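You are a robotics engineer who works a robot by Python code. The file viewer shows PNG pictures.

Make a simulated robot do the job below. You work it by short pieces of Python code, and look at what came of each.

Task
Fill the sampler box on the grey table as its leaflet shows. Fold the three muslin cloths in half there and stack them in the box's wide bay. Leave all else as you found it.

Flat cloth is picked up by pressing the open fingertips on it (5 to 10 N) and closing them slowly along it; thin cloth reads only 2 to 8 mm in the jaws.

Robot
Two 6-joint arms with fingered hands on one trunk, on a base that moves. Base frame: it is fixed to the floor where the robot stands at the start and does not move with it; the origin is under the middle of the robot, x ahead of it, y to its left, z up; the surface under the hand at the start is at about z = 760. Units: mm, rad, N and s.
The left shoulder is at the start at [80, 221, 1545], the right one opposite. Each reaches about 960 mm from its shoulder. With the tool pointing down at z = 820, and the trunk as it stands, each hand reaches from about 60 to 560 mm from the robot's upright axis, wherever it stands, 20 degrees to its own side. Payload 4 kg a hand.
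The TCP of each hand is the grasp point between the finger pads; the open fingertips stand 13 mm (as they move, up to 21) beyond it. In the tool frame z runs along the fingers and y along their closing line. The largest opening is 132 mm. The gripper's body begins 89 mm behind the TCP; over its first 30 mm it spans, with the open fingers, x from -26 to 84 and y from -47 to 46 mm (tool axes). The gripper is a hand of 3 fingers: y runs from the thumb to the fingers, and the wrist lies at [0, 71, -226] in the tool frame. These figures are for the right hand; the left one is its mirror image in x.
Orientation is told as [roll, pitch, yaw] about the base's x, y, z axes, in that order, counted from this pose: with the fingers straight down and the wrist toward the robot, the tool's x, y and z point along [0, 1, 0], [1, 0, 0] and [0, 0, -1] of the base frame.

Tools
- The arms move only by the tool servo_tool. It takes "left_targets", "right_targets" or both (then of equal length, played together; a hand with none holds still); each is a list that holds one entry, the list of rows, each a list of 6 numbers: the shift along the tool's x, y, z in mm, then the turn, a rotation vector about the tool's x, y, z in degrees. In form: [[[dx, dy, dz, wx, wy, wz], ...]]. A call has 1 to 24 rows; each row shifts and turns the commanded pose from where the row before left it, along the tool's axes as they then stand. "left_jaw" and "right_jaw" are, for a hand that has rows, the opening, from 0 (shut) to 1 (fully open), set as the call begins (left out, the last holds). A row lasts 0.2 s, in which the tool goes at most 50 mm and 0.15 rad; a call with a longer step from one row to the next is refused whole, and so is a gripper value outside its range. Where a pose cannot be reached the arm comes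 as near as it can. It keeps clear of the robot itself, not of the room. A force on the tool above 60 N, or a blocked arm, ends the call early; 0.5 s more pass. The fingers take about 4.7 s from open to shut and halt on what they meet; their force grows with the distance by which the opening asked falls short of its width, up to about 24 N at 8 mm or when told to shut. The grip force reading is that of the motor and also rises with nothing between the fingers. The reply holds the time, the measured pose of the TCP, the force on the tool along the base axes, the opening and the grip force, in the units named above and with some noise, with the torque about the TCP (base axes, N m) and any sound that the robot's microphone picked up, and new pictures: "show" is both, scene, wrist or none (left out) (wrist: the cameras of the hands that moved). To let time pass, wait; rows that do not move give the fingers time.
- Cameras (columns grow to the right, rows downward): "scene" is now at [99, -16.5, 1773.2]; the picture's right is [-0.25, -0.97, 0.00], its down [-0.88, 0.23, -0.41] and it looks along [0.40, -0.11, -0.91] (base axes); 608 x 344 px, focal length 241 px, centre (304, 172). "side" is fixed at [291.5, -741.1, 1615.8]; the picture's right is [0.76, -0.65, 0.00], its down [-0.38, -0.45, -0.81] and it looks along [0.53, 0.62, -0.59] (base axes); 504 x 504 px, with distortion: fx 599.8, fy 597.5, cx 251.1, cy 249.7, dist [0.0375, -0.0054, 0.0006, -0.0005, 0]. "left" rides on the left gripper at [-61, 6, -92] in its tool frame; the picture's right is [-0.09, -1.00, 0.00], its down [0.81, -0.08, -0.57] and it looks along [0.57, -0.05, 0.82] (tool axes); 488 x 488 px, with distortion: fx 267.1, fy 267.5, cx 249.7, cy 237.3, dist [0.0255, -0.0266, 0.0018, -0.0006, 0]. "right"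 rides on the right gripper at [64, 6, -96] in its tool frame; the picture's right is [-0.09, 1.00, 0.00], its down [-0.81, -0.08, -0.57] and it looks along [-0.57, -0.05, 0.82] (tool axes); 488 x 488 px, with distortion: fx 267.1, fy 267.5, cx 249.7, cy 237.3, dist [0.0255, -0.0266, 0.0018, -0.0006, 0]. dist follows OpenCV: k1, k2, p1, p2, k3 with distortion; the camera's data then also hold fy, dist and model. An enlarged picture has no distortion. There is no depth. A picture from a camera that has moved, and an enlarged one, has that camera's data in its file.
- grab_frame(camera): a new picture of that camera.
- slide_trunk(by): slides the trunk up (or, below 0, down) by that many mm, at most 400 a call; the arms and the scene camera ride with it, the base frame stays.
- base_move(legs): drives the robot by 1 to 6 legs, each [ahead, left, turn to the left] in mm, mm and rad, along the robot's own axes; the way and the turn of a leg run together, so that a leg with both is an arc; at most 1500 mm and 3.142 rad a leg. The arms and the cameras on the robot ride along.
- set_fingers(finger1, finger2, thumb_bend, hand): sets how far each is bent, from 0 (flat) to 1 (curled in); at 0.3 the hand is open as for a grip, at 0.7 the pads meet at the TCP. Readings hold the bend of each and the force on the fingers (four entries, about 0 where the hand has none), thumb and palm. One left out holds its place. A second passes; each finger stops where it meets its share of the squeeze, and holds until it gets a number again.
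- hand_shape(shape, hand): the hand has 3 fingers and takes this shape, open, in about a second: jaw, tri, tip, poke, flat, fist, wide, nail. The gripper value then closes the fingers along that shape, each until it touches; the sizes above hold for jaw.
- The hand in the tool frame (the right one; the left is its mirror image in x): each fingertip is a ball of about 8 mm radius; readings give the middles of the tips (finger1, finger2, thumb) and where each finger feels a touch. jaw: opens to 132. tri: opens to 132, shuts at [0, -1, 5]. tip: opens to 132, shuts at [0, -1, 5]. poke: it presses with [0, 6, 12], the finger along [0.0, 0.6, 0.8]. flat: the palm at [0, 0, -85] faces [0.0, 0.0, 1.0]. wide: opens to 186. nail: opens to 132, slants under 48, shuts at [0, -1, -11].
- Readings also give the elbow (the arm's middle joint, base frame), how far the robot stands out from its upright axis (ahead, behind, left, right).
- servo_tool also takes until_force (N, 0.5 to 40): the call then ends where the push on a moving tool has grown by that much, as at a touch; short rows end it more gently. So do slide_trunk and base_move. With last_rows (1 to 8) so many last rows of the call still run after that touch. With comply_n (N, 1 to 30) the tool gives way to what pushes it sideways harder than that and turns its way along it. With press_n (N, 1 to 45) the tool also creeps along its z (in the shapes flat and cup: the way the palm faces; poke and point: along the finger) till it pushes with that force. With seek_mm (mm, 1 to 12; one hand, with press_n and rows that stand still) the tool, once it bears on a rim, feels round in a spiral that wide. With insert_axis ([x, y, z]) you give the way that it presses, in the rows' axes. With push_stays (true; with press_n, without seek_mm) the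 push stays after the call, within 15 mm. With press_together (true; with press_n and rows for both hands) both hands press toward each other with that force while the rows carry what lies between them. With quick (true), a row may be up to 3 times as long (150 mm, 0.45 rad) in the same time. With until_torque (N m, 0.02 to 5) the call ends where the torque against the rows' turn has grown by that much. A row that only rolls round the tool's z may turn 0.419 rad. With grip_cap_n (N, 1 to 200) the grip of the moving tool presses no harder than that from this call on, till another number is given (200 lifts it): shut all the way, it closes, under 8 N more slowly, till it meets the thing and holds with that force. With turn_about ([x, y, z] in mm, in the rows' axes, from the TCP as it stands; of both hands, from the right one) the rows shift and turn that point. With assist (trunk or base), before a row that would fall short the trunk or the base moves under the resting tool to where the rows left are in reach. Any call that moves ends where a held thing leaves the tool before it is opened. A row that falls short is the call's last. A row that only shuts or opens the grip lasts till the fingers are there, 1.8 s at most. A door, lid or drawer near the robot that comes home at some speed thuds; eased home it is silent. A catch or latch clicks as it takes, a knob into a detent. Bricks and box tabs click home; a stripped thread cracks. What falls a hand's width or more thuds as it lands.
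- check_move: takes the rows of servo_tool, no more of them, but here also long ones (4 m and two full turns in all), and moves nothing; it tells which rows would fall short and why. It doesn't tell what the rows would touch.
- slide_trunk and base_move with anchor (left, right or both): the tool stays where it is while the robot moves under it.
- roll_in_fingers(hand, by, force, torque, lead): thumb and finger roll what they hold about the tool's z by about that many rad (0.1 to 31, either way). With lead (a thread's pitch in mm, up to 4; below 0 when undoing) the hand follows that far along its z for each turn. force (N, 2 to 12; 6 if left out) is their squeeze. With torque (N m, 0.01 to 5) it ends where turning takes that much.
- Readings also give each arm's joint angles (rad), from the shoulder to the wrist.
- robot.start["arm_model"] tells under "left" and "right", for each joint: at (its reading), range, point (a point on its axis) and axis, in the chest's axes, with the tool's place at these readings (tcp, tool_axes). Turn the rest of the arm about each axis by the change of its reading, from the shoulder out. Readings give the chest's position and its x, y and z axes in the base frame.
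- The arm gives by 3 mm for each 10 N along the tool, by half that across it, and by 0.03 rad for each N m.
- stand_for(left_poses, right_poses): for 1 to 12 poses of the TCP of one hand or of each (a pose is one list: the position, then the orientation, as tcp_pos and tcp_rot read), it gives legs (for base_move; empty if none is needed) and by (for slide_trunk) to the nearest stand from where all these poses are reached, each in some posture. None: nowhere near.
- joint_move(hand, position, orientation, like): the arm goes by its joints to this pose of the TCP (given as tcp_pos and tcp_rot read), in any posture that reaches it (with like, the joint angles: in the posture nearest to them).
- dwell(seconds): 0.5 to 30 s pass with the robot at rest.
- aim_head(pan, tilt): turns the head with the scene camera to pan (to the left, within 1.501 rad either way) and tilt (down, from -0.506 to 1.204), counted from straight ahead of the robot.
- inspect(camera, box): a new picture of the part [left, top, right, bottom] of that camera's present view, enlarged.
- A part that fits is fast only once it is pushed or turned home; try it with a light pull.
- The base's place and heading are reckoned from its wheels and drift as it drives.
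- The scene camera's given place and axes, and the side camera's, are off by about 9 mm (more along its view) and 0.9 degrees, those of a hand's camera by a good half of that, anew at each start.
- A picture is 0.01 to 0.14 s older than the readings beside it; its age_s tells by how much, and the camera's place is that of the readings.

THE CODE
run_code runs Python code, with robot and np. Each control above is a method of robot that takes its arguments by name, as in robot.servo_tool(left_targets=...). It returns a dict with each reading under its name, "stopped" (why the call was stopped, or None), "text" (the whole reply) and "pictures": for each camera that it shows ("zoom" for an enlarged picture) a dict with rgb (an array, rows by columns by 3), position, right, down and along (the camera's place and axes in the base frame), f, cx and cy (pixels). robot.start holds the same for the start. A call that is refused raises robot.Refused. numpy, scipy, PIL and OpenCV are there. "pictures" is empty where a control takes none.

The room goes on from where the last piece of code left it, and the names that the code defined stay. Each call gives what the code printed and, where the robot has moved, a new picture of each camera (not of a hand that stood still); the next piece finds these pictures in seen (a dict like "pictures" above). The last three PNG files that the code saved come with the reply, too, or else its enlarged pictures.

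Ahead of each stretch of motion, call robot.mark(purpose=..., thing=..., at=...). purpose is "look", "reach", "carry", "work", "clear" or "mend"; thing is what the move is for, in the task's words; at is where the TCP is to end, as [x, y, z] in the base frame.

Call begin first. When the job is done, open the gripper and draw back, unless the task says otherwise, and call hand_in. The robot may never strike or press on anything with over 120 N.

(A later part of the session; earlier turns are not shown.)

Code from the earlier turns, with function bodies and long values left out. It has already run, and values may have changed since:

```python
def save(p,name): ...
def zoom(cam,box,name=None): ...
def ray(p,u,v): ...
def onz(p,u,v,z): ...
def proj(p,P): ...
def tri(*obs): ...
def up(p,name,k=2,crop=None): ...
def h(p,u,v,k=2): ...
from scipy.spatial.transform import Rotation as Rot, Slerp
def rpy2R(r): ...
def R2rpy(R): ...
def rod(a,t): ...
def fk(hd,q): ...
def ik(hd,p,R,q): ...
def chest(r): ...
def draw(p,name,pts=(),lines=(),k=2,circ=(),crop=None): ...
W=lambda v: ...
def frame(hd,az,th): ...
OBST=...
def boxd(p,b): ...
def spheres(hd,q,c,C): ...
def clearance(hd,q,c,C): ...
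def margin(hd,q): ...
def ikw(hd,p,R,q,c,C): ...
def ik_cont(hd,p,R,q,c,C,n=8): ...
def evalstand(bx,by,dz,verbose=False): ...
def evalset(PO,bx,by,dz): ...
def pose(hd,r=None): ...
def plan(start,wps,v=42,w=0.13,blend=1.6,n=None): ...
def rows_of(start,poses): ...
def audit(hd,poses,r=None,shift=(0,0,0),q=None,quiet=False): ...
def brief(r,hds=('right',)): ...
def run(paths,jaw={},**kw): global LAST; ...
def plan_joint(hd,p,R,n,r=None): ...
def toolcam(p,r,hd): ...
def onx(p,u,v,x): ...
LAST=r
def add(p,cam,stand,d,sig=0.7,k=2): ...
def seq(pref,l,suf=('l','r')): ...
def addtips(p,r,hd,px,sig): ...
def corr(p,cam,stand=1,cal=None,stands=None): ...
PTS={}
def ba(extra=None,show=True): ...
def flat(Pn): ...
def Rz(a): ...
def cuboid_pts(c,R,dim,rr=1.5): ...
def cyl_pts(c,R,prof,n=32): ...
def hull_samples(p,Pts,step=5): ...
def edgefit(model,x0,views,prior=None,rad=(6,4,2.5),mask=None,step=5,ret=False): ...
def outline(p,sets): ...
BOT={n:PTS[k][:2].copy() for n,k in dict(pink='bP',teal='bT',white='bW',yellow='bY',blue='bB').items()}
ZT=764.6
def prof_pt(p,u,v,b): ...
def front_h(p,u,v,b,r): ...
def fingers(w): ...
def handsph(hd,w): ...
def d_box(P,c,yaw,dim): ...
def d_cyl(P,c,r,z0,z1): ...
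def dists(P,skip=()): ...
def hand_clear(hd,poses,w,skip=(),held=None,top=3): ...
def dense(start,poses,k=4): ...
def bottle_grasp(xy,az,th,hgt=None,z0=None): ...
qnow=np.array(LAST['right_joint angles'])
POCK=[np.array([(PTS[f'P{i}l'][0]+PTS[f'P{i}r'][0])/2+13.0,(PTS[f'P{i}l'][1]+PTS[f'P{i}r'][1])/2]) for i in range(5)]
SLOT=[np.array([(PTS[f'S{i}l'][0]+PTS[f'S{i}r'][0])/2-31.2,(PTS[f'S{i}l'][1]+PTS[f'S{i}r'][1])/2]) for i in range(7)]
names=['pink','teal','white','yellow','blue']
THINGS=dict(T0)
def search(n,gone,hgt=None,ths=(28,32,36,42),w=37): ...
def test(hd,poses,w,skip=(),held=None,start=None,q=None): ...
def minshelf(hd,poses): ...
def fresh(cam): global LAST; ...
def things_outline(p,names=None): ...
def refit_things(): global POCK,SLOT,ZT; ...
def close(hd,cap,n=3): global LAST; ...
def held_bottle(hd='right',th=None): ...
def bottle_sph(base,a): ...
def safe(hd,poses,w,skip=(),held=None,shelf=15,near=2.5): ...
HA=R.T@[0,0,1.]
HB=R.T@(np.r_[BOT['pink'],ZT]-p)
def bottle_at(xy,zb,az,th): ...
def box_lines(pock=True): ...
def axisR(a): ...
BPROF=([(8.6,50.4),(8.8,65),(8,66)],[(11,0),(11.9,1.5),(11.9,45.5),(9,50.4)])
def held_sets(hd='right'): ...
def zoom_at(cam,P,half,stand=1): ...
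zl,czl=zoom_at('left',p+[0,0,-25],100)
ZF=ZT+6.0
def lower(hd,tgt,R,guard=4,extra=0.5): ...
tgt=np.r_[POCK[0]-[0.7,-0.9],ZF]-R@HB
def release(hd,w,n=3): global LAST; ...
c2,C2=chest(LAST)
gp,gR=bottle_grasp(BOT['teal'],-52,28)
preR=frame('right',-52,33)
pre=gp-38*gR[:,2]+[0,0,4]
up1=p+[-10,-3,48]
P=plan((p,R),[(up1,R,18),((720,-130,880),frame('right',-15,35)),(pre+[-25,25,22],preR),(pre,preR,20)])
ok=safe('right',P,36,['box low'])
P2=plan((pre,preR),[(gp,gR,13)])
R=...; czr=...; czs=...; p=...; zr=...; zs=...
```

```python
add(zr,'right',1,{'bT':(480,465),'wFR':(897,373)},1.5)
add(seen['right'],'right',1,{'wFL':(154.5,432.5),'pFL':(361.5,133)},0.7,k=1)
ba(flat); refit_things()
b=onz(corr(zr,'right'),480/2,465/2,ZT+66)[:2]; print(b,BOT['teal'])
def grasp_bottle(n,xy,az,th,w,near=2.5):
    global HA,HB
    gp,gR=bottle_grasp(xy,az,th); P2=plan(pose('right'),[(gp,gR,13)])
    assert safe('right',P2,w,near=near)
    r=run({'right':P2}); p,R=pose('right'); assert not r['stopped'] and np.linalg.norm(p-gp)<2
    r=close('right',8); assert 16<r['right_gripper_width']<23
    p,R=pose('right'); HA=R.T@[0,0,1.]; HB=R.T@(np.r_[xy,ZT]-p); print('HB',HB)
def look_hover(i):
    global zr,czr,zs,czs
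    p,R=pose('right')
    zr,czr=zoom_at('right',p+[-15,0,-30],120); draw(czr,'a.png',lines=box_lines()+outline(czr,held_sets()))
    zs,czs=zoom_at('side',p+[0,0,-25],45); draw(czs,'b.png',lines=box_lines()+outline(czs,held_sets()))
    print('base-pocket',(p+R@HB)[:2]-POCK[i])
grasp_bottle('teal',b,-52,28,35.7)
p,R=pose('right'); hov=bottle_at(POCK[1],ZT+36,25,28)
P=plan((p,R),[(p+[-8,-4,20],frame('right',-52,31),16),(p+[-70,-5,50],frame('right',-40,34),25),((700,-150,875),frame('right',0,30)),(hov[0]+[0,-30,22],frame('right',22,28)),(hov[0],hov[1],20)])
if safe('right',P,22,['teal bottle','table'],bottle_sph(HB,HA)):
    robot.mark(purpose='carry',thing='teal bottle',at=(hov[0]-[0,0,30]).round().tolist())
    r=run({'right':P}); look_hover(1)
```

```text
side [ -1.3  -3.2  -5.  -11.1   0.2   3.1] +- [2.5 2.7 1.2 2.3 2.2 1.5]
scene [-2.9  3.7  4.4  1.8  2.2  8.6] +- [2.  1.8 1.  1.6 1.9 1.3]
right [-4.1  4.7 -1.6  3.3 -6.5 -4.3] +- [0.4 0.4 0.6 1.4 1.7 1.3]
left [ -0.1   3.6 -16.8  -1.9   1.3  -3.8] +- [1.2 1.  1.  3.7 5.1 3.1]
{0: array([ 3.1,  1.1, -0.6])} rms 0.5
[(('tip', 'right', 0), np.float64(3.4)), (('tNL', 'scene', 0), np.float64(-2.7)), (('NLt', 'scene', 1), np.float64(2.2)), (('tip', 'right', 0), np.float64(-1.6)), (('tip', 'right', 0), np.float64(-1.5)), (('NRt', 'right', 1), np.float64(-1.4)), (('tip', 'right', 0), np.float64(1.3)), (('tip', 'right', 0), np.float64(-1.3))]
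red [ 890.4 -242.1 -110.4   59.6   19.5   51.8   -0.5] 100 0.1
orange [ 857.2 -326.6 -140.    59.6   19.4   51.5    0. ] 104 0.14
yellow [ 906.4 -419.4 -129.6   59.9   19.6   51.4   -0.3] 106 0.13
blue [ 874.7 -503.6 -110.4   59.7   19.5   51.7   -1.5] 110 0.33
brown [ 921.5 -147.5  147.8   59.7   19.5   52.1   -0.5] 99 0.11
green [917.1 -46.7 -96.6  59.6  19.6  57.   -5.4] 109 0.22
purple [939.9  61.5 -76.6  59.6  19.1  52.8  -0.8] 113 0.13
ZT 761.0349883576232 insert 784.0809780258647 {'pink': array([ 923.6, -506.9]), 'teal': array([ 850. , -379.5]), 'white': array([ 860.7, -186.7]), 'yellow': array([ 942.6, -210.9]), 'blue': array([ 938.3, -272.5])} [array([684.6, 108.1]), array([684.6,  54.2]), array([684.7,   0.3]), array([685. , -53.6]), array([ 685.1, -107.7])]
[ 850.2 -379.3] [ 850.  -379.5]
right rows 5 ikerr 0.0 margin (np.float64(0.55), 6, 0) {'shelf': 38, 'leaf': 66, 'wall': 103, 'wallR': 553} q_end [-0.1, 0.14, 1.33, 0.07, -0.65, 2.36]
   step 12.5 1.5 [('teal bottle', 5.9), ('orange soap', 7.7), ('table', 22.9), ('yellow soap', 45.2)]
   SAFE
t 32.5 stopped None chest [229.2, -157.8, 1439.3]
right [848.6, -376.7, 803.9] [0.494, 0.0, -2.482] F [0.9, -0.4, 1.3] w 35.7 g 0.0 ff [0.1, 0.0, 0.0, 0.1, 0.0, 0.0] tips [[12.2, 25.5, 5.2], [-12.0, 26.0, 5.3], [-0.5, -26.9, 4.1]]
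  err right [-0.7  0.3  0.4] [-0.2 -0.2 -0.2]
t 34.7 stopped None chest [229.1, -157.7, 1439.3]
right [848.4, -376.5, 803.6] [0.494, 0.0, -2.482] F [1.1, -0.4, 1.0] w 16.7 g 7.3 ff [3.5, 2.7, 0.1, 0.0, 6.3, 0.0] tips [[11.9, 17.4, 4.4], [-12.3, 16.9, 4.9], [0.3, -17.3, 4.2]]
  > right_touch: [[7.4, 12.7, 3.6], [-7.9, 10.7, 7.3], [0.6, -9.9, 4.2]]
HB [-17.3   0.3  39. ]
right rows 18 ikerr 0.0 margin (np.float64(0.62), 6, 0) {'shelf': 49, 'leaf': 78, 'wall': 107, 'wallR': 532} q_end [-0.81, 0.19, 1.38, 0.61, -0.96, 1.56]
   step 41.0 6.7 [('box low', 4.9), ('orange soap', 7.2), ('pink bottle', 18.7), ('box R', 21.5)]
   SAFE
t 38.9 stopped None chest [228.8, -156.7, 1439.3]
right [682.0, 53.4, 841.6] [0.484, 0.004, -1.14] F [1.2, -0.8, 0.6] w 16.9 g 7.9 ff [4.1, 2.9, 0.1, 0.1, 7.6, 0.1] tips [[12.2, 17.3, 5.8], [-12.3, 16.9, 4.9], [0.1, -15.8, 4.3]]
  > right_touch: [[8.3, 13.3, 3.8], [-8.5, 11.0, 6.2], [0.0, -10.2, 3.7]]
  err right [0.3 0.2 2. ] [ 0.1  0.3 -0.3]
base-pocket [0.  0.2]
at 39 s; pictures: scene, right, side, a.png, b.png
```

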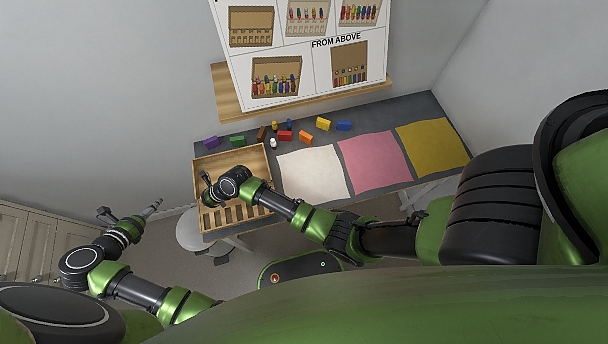

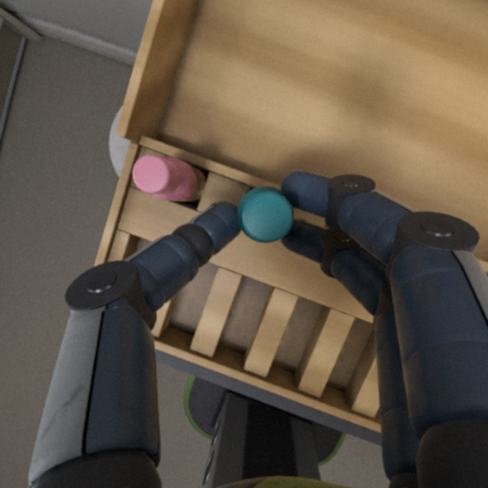

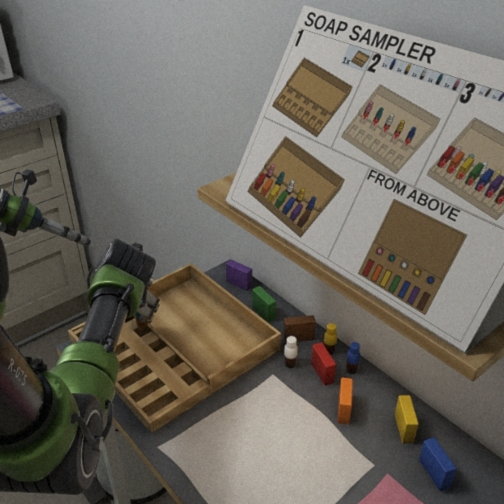

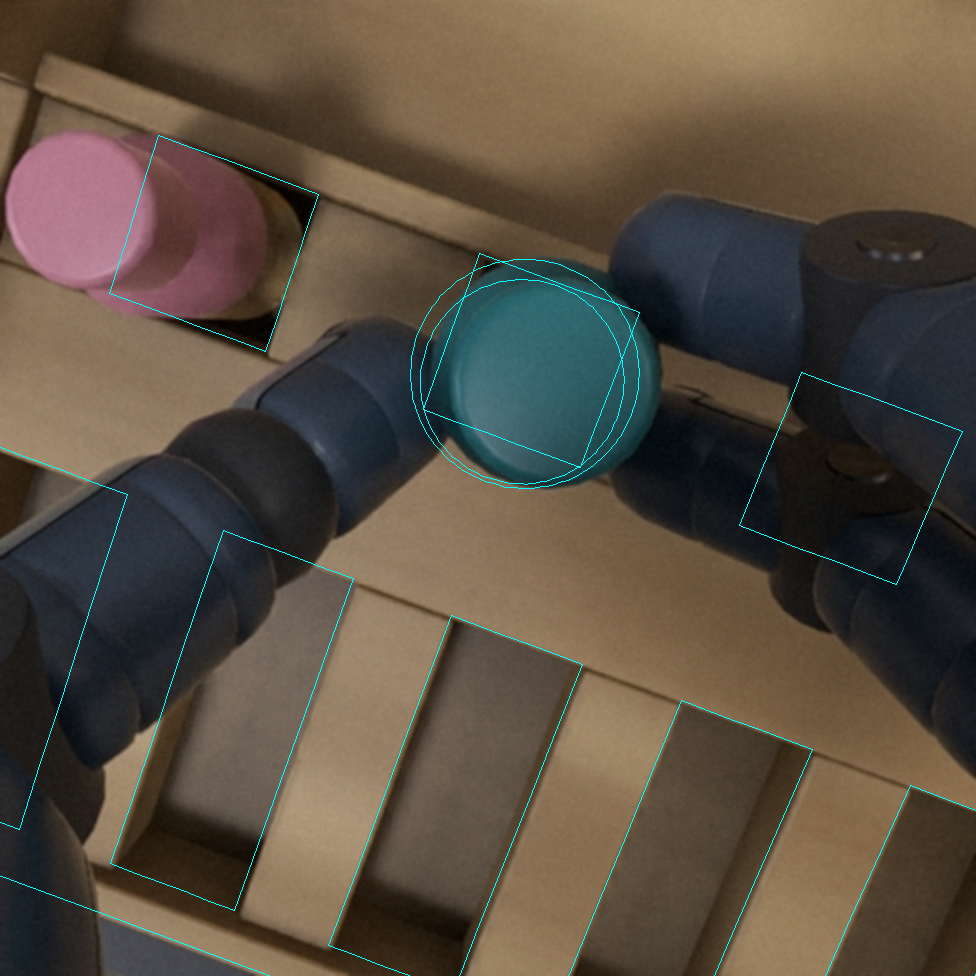

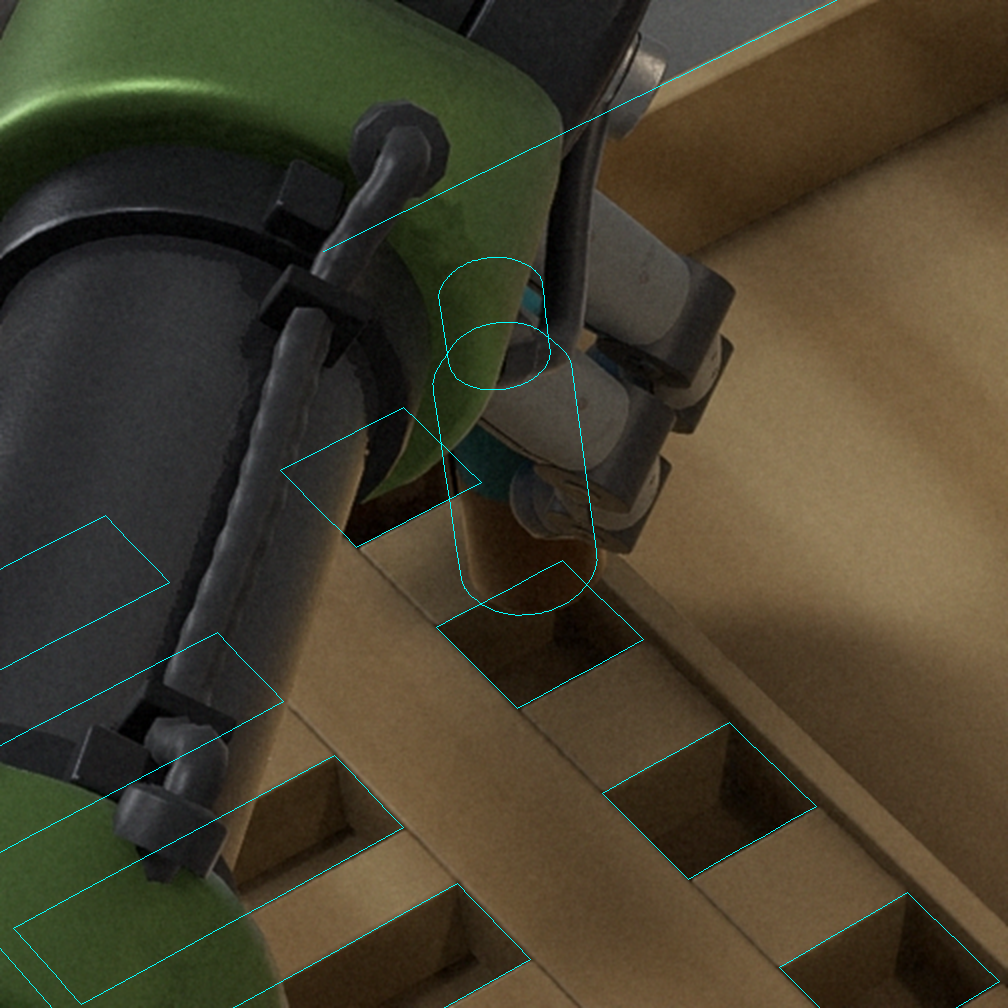

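```python
ZF=ZT+6.0
HB=HB+[0,2.0,0]
p,R=pose('right'); tgt=np.r_[POCK[1],ZF]-R@HB; print(tgt-p)
r=lower('right',tgt,R); p,R=pose('right'); print('base',p+R@HB,ZF)
zr,czr=zoom_at('right',p+[-15,0,-10],120); draw(czr,'a.png',lines=box_lines()+outline(czr,held_sets()))
```

```text
[ -0.9   1.6 -32. ]
t 40.9 stopped None chest [228.9, -156.7, 1439.3]
right [681.0, 55.0, 809.6] [0.484, 0.004, -1.14] F [0.5, -0.1, 1.2] w 16.9 g 8.8 ff [4.0, 3.0, 0.0, 0.0, 7.7, 0.1] tips [[12.2, 17.3, 5.8], [-12.3, 16.9, 4.9], [0.1, -15.8, 4.3]]
  > right_touch: [[7.8, 13.7, 3.8], [-8.0, 10.7, 6.0], [-0.2, -10.7, 4.3]]
  err right [-0.1  0.   0.5] [0. 0. 0.]
base [684.5  54.2 767. ] 767.0349883576232
at 41 s; pictures: scene, right, side, a.png
```

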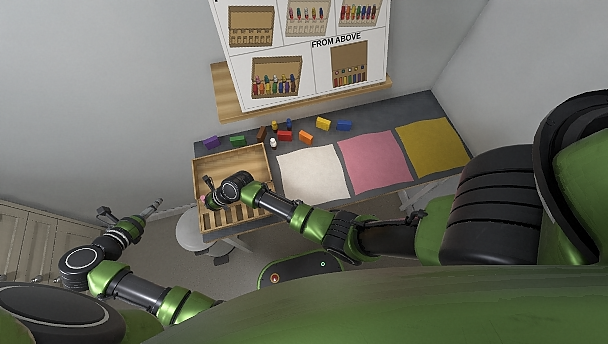

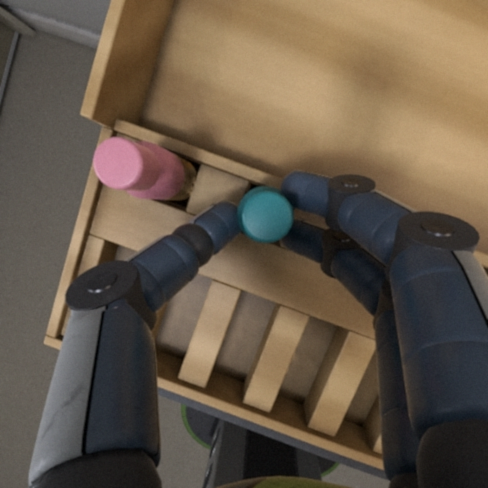

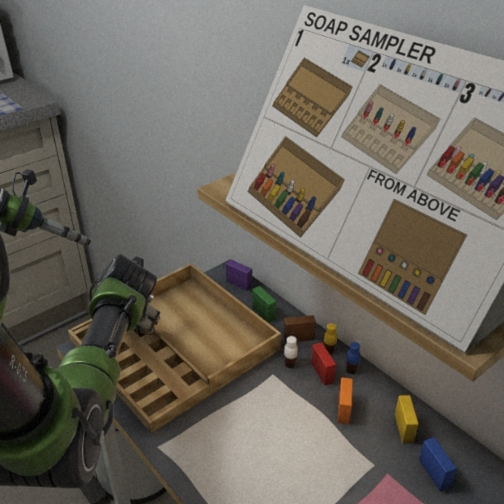

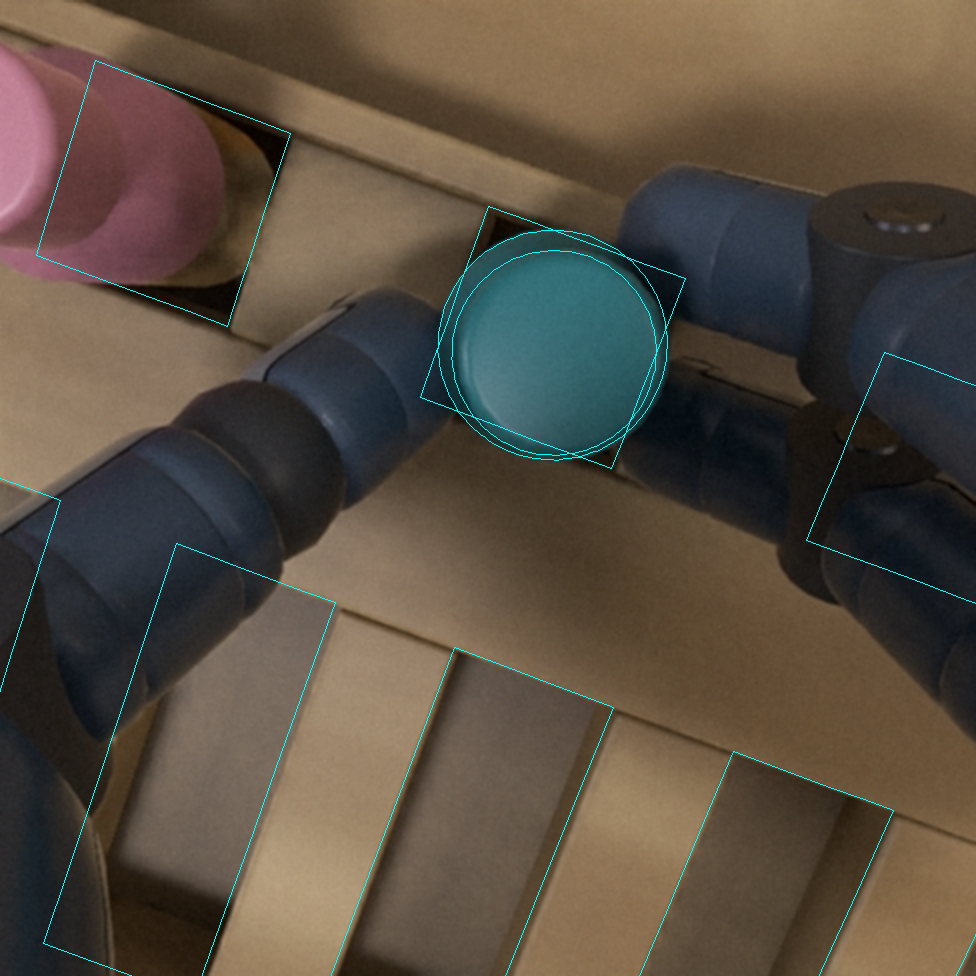

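```python
GP=np.array([0.1,1.7,4.7])
THINGS['teal bottle']=('b',*POCK[1],ZF)
FIX={'box low':((639,-0.5,ZT+13.5),0,(130,294,27.4)),'box back':((869.7,0,ZT+22),0.3,(5.5,293,44.5)),'box R':((785.5,-143.4,ZT+22),0,(173,5.5,44.5)),'box L':((785.5,143.5,ZT+22),0,(173,5.5,44.5)),'wall':((1080,0,1000),0,(202,4000,2000)),'table':((760,-425,ZT-50),0,(436,1140,100))}
OBST['shelf']=(np.array([761,-563,1109.]),np.array([1100,-53,1135.]))
search('white',[],ths=(22,25,28,32,36),w=33); search('yellow',['white'],ths=(30,34,38,42),w=31); search('blue',['white'],ths=(30,33,36),w=34); search('yellow',['white','blue'],ths=(33,36,40),w=34)
T0=dict(THINGS)
for i,n in enumerate(names): THINGS[n+' bottle']=('b',*POCK[i],ZF)
for az in(55,60,65,70,75,80):
    p,R=bottle_grasp(POCK[3],az,36,z0=ZF); q,e=ik_cont('right',p,R,qnow,c2,C2,4); q2,e=ik_cont('right',p+[0,0,45],R,q,c2,C2,2)
    print(az,hand_clear('right',[(p+[0,0,s],R) for s in(0,8,16,24,35)],33,['yellow bottle','box low'],top=2),margin('right',q),margin('right',q2),clearance('right',q2,c2,C2))
THINGS=dict(T0)
```

```text
white []
   (22, -45, [('brown soap', 6.9), ('box back', 7.0)], 38, np.float64(0.32), 0)
   (22, -50, [('brown soap', 7.0), ('box back', 9.7)], 37, np.float64(0.15), 0)
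   (25, -45, [('box back', 5.9), ('brown soap', 6.2)], 44, np.float64(0.27), 0)
   (28, -45, [('box back', 4.7), ('brown soap', 5.5)], 51, np.float64(0.21), 0)
   (22, -40, [('box back', 4.4), ('box R', 5.3)], 38, np.float64(0.49), 0)
yellow ['white']
   (34, 10, [('blue bottle', 1.5), ('brown soap', 1.9)], 35, np.float64(0.71), 0)
   (30, 10, [('brown soap', 1.4), ('blue bottle', 1.4)], 19, np.float64(0.66), 0)
   (38, 10, [('blue bottle', 1.2), ('brown soap', 2.5)], 50, np.float64(0.74), 0)
   (42, 5, [('brown soap', 0.2), ('blue bottle', 1.6)], 65, np.float64(0.8), 0)
   (42, 10, [('blue bottle', 0.2), ('brown soap', 3.2)], 63, np.float64(0.76), 0)
blue ['white']
   (30, 5, [('red soap', 7.4), ('yellow bottle', 8.3)], 34, np.float64(0.79), 0)
   (36, 0, [('red soap', 6.0), ('yellow bottle', 6.0)], 52, np.float64(0.88), 0)
   (33, 0, [('yellow bottle', 5.9), ('red soap', 7.9)], 44, np.float64(0.86), 0)
   (30, 0, [('yellow bottle', 5.8), ('red soap', 9.7)], 36, np.float64(0.83), 0)
   (33, 5, [('red soap', 5.6), ('yellow bottle', 8.5)], 42, np.float64(0.82), 0)
yellow ['white', 'blue']
   (40, 25, [('brown soap', 9.5), ('wall', 9.5)], 27, np.float64(0.52), 0)
   (36, 20, [('brown soap', 7.5), ('wall', 10.6)], 24, np.float64(0.59), 0)
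   (40, 20, [('brown soap', 7.5), ('wall', 11.0)], 39, np.float64(0.62), 0)
   (40, 15, [('brown soap', 5.3), ('wall', 12.7)], 49, np.float64(0.7), 0)
   (36, 15, [('brown soap', 4.5), ('wall', 12.2)], 34, np.float64(0.67), 0)
55 [('blue bottle', -5.0), ('white bottle', 24.1)] (np.float64(0.5894779001258459), 5) (np.float64(0.505243284932263), 5) {'shelf': 64, 'leaf': 88, 'wall': 256, 'wallR': 570}
60 [('blue bottle', -0.6), ('white bottle', 26.5)] (np.float64(0.5122724688579012), 5) (np.float64(0.42730195844062413), 5) {'shelf': 54, 'leaf': 79, 'wall': 243, 'wallR': 574}
65 [('blue bottle', 4.1), ('table', 27.0)] (np.float64(0.43939697279803736), 5) (np.float64(0.35290400733550564), 5) {'shelf': 44, 'leaf': 71, 'wall': 230, 'wallR': 578}
70 [('blue bottle', 8.2), ('table', 27.0)] (np.float64(0.3712797076393868), 5) (np.float64(0.2824420259575222), 5) {'shelf': 35, 'leaf': 63, 'wall': 216, 'wallR': 582}
75 [('blue bottle', 12.1), ('table', 27.0)] (np.float64(0.30833416326020857), 5) (np.float64(0.21626311889965977), 5) {'shelf': 28, 'leaf': 57, 'wall': 203, 'wallR': 587}
80 [('blue bottle', 15.6), ('table', 27.0)] (np.float64(0.25099929280021627), 5) (np.float64(0.15470444922524806), 5) {'shelf': 22, 'leaf': 53, 'wall': 190, 'wallR': 592}
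at 41 s; pictures: none, as the robot has not moved
```

```python
gp,gR=bottle_grasp(BOT['white'],-43,24); preR=frame('right',-40,32); pre=gp+[-12,8,36]
p,R=pose('right'); up1=p+[-8,-4,46]
P=plan((p,R),[(up1,R,18),((770,-110,866),frame('right',-20,34)),(pre,preR,22)])
ok=safe('right',P,33,['box low'])
P2=plan((pre,preR),[(gp,gR,13)]); print(hand_clear('right',dense((pre,preR),P2),33))
if ok:
    robot.mark(purpose='clear',thing='teal bottle',at=up1.round().tolist())
    release('right',33)
    robot.mark(purpose='reach',thing='white bottle',at=gp.round().tolist())
    r=run({'right':P})
    p,R=pose('right'); zr,czr=zoom_at('right',np.r_[BOT['white'],ZT+50],120); draw(czr,'a.png',lines=things_outline(czr)+box_lines())
```

```text
right rows 16 ikerr 0.0 margin (np.float64(0.32), 6, 15) {'shelf': 34, 'leaf': 63, 'wall': 108, 'wallR': 583} q_end [-0.51, 0.24, 1.29, -0.23, -0.69, 2.68]
   step 29.3 7.0 [('teal bottle', 3.9), ('pink bottle', 10.5), ('white bottle', 13.5), ('box back', 25.1)]
   SAFE
[('white bottle', 4.6), ('box back', 5.2), ('box R', 6.1)]
t 42.4 stopped None chest [228.8, -156.8, 1439.3]
right [681.1, 55.0, 809.6] [0.484, 0.004, -1.14] F [0.7, 0.2, 0.8] w 34.0 g 0.1 ff [0.0, 0.0, 0.0, 0.1, 0.0, 0.0] tips [[11.9, 25.3, 4.9], [-11.9, 23.3, 5.5], [-0.5, -26.7, 5.1]]
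t 46.2 stopped None chest [229.2, -157.2, 1439.2]
right [849.5, -175.1, 840.0] [0.557, 0.002, -2.264] F [1.5, -0.9, 0.6] w 34.0 g 0.0 ff [0.0, 0.0, 0.1, 0.0, 0.0, 0.0] tips [[11.9, 25.3, 4.9], [-11.9, 23.3, 5.5], [-0.5, -26.7, 5.1]]
  err right [ 1.1  0.9 -0.4] [ 0.1 -0.   0.3]
at 46 s; pictures: scene, right, side, a.png
```

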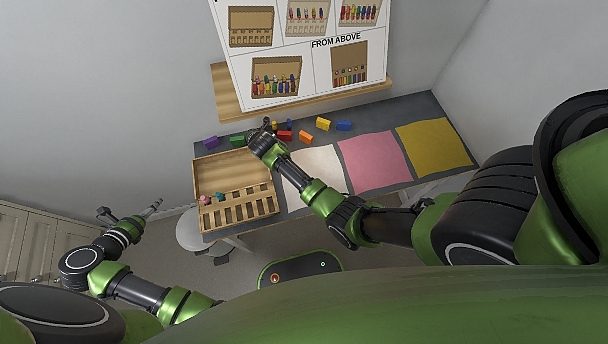

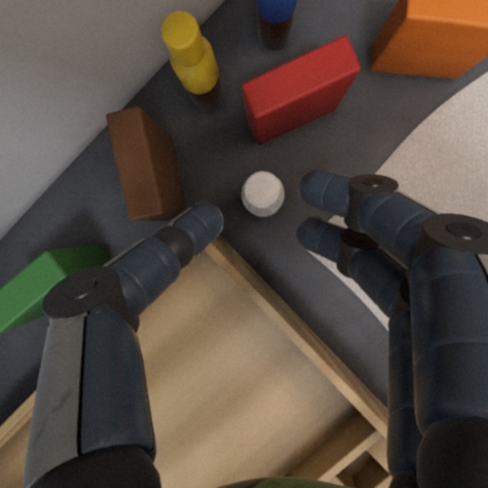

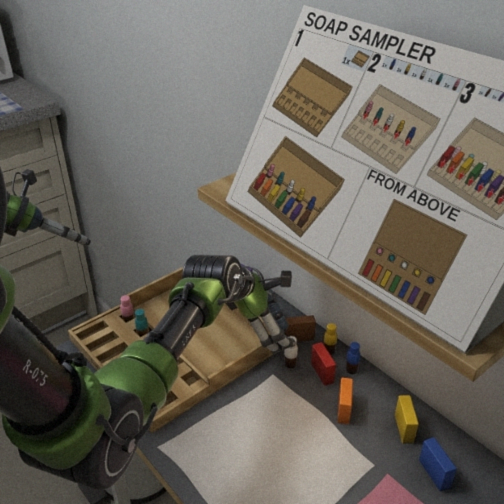

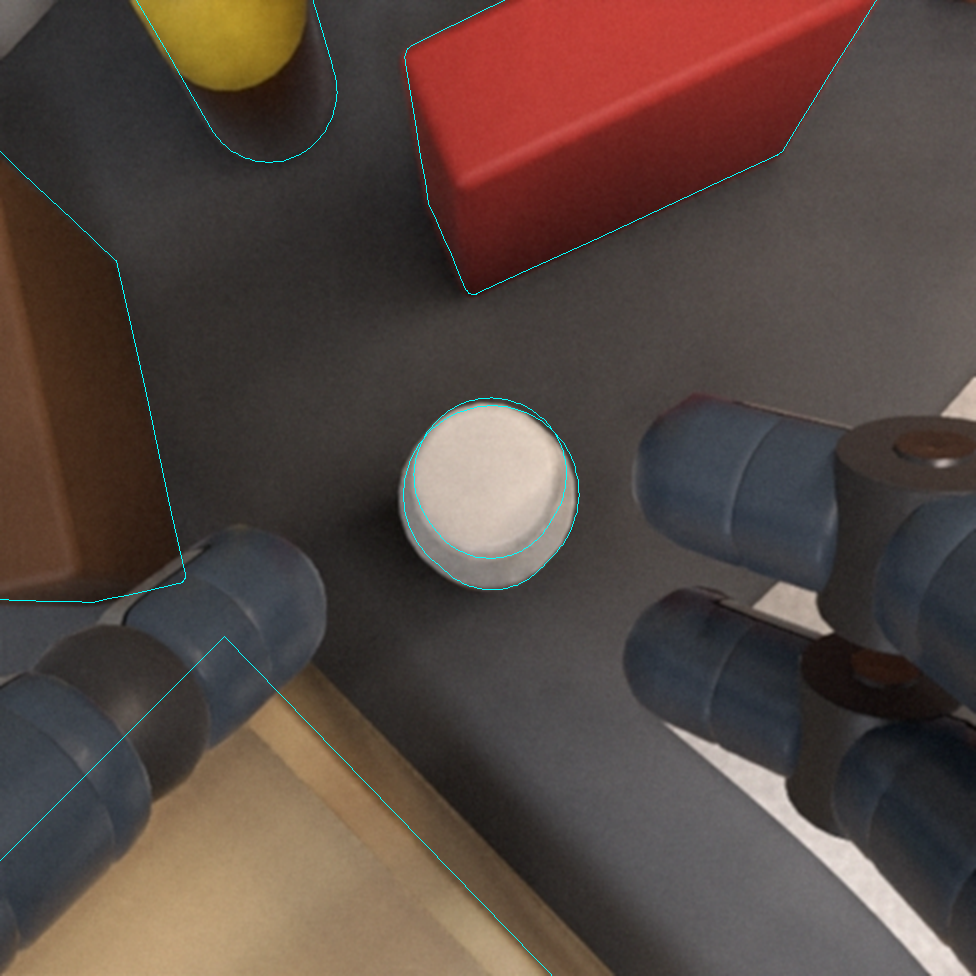

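```python
grasp_bottle('white',BOT['white']+[0.1,0.2],-43,24,34)
p,R=pose('right'); hov=bottle_at(POCK[2],ZT+36,25,24)
P=plan((p,R),[(p+[-3,-5,20],frame('right',-42,28),14),(p+[-50,-12,48],frame('right',-32,35),22),((740,-130,872),frame('right',-5,32)),(hov[0]+[0,-18,24],frame('right',22,25)),(hov[0],hov[1],20)])
if safe('right',P,22,['white bottle','table'],bottle_sph(HB,HA)):
    robot.mark(purpose='carry',thing='white bottle',at=(hov[0]-[0,0,30]).round().tolist())
    r=run({'right':P}); look_hover(2)
```

```text
right rows 5 ikerr 0.0 margin (np.float64(0.33), 6, 0) {'shelf': 34, 'leaf': 63, 'wall': 84, 'wallR': 606} q_end [-0.44, 0.32, 1.11, -0.08, -0.64, 2.65]
   step 11.8 2.6 [('white bottle', 4.7), ('box back', 5.1), ('box R', 6.0), ('brown soap', 6.2)]
   SAFE
t 47.5 stopped None chest [229.5, -157.2, 1439.3]
right [860.7, -184.3, 804.6] [0.426, 0.0, -2.32] F [0.6, -0.8, 0.9] w 34.0 g 0.1 ff [0.0, 0.0, 0.1, 0.0, 0.0, 0.0] tips [[11.9, 25.3, 4.9], [-11.9, 23.3, 5.5], [-0.5, -26.7, 5.1]]
  err right [ 0.2 -0.5  0.2] [-0.3 -0.3  0.1]
t 49.6 stopped None chest [229.4, -157.2, 1439.3]
right [860.9, -183.9, 804.6] [0.426, 0.002, -2.318] F [0.6, -0.8, 1.3] w 18.6 g 7.5 ff [2.4, 2.9, 0.0, 0.1, 5.3, 0.0] tips [[12.0, 17.7, 5.2], [-12.3, 17.9, 4.2], [-0.2, -16.7, 4.1]]
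  > right_touch: [[7.9, 12.2, 1.9], [-7.8, 12.1, 7.4], [-0.9, -9.0, 4.1]]
HB [-16.5   2.   40.4]
right rows 15 ikerr 0.0 margin (np.float64(0.35), 6, 0) {'shelf': 35, 'leaf': 66, 'wall': 86, 'wallR': 556} q_end [-0.71, 0.12, 1.48, 0.64, -1.11, 1.54]
   step 32.9 7.2 [('box low', 5.8), ('box back', 6.8), ('box R', 7.5), ('brown soap', 9.9)]
   SAFE
t 53.8 stopped None chest [228.8, -157.0, 1439.2]
right [683.6, 1.3, 842.0] [0.415, 0.005, -1.138] F [1.3, -0.1, 0.6] w 17.7 g 8.0 ff [3.0, 3.8, 0.0, 0.0, 7.0, 0.1] tips [[12.0, 17.5, 4.4], [-11.9, 16.7, 4.6], [-0.2, -16.7, 4.1]]
  > right_touch: [[8.9, 11.9, 3.8], [-7.7, 13.4, 5.9], [-0.3, -9.2, 3.5]]
  err right [ 1.  -0.2  1.4] [ 0.2  0.3 -0.2]
base-pocket [ 0.8 -0.1]
at 54 s; pictures: scene, right, side, a.png, b.png
```

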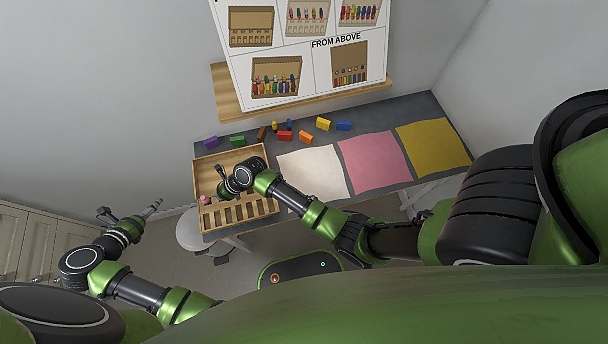

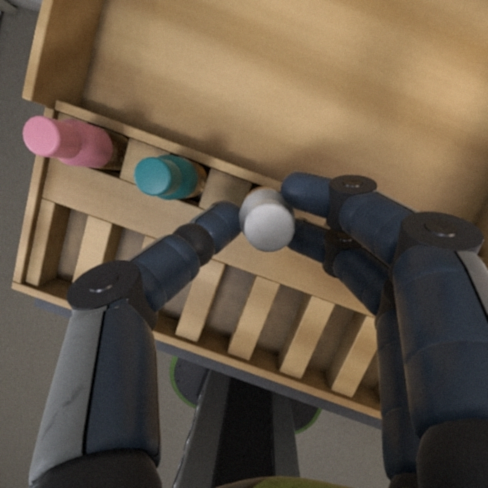

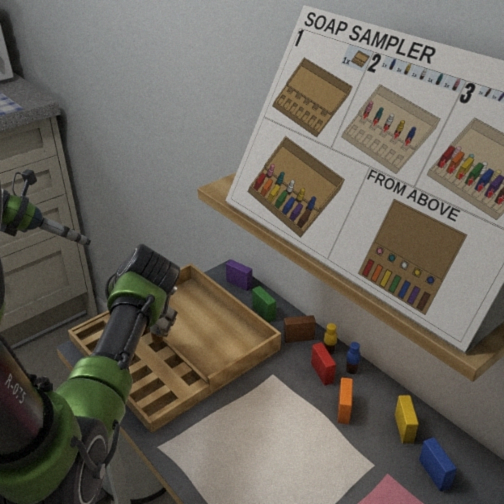

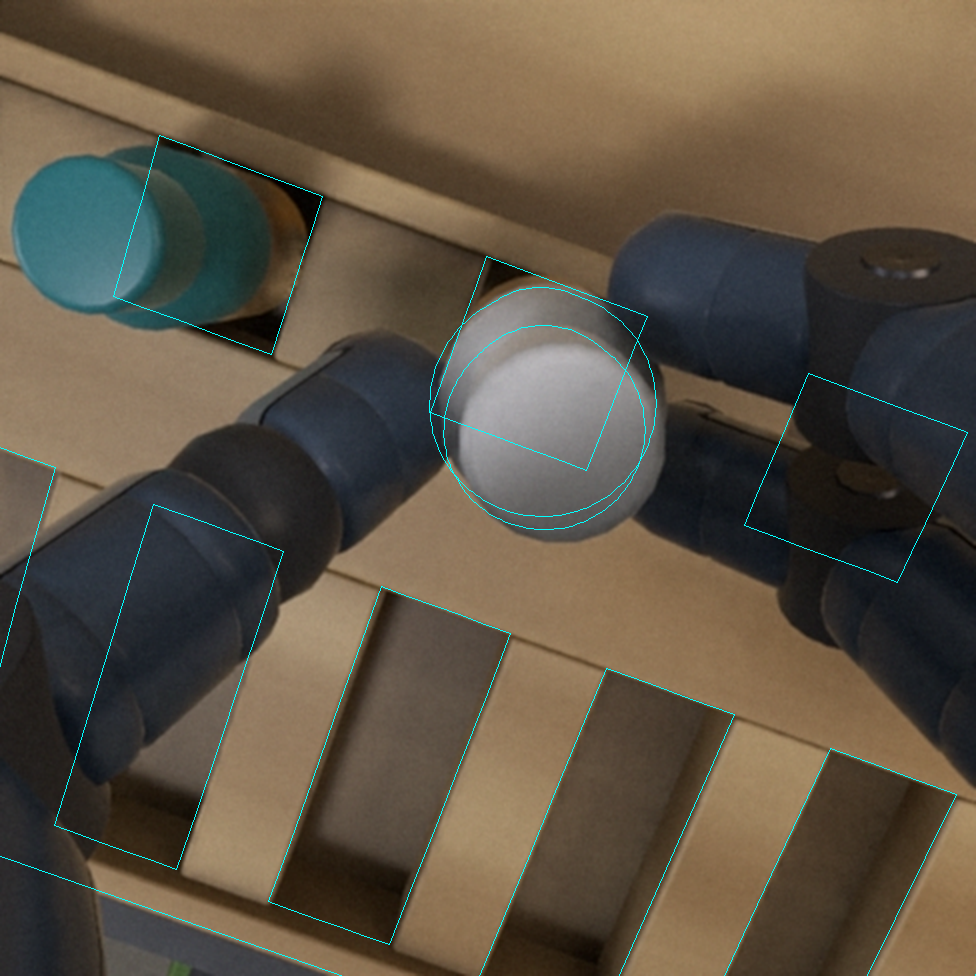

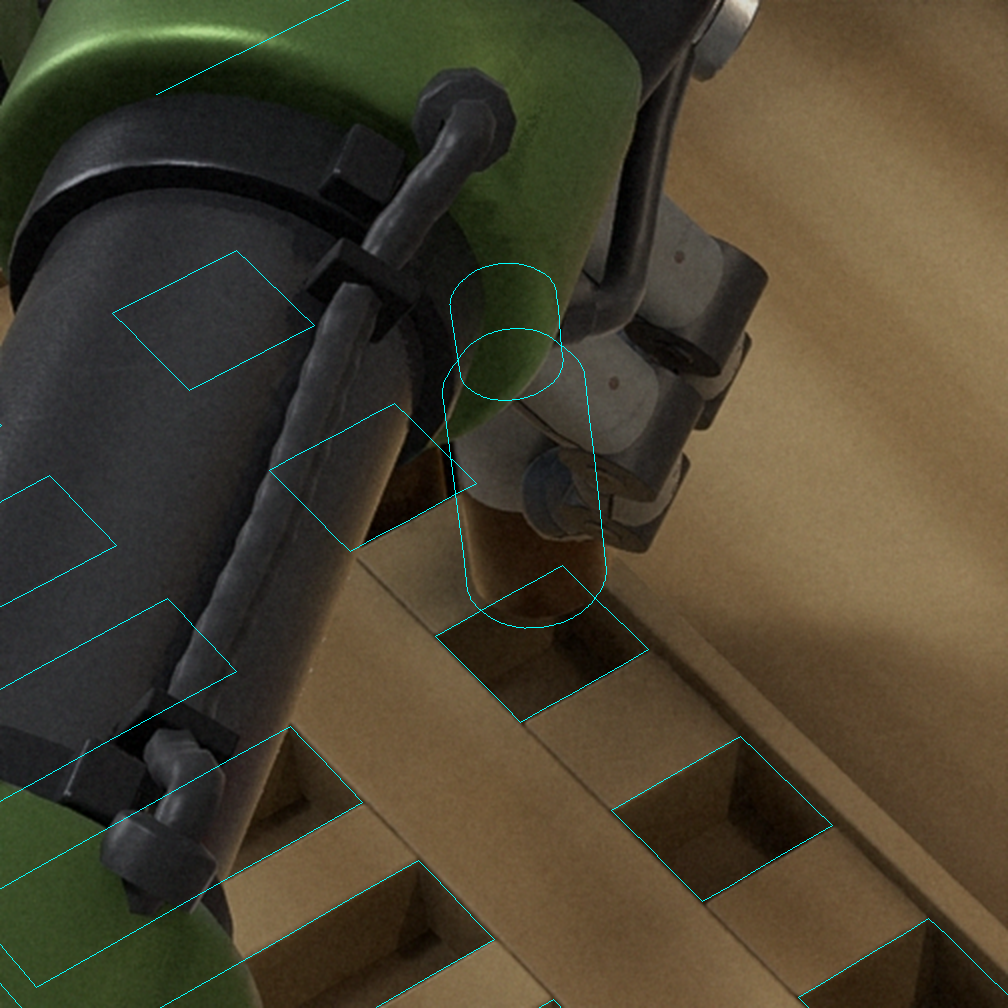

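```python
def set_axis(pic,top_uv,grip_shift=(0,0,0)):
    global HA,HB
    p,R=pose('right'); g=HB+HA*38+grip_shift; top=onz(pic,top_uv[0]/2,top_uv[1]/2,(p+R@(HB+HA*65.5))[2]); t=R.T@(top-p)
    HA=(t-g)/np.linalg.norm(t-g); HB=g-38*HA; print('axis in base',(R@HA).round(3).tolist())
def upright(R,a):
    v=R@a; w=np.cross(v,[0,0,1.]); return Rot.from_rotvec(w/max(np.linalg.norm(w),1e-9)*np.arccos(np.clip(v[2],-1,1))).as_matrix()@R
set_axis(czr,(563,441),(0,0.3,0))
draw(czr,'a.png',lines=box_lines()+outline(czr,held_sets())); draw(czs,'b.png',lines=box_lines()+outline(czs,held_sets()))
```

```text
axis in base [0.002, -0.056, 0.998]
at 54 s; pictures: a.png, b.png
```

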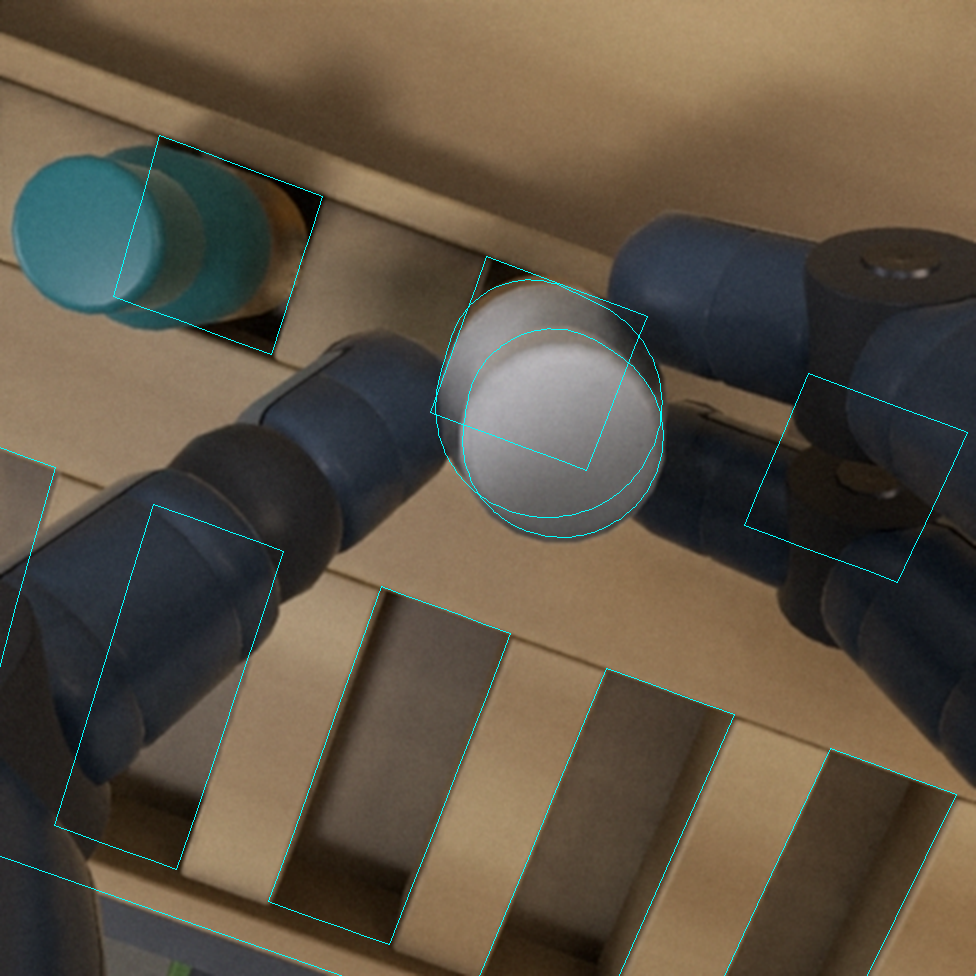

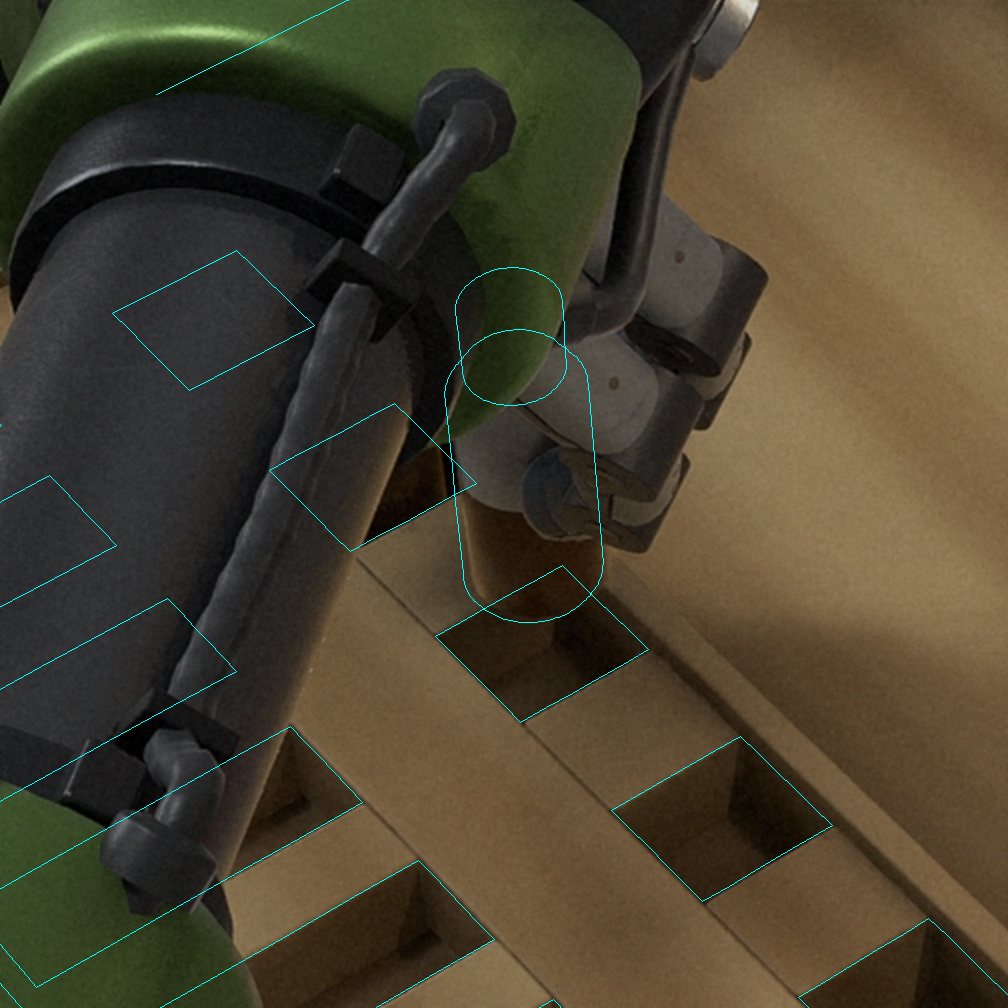

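```python
def place_bottle(i,n):
    p,R=pose('right'); R2_=upright(R,HA); tgt=np.r_[POCK[i],ZF]-R2_@HB; print(tgt-p,hand_clear('right',[(tgt+[0,0,s],R2_) for s in(0,10,20,30)],34,[n+' bottle']))
    r=lower('right',tgt,R2_); p,R=pose('right'); print('base',p+R@HB,ZF)
    zr,czr=zoom_at('right',p+[-15,0,-10],120); draw(czr,'a.png',lines=box_lines()+outline(czr,held_sets()))
    THINGS[n+' bottle']=('b',*POCK[i],ZF); return r
r=place_bottle(2,'white')
```

```text
[ -1.3   0.6 -31.5] [('box low', 5.7), ('teal bottle', 8.5), ('table', 32.9)]
t 55.9 stopped None chest [228.8, -156.9, 1439.3]
right [682.6, 2.0, 810.4] [0.396, -0.042, -1.138] F [0.8, -0.2, 1.2] w 17.7 g 7.6 ff [3.0, 3.9, 0.0, 0.0, 7.2, 0.1] tips [[12.0, 17.5, 4.4], [-11.9, 16.7, 4.6], [-0.2, -16.7, 4.1]]
  > right_touch: [[9.3, 12.3, 2.8], [-7.7, 12.2, 6.5], [-0.7, -8.8, 4.9]]
  err right [0.3 0.1 0.4] [ 0.3 -0.1 -0. ]
base [685.    0.6 766.9] 767.0349883576232
at 56 s; pictures: scene, right, side, a.png
```

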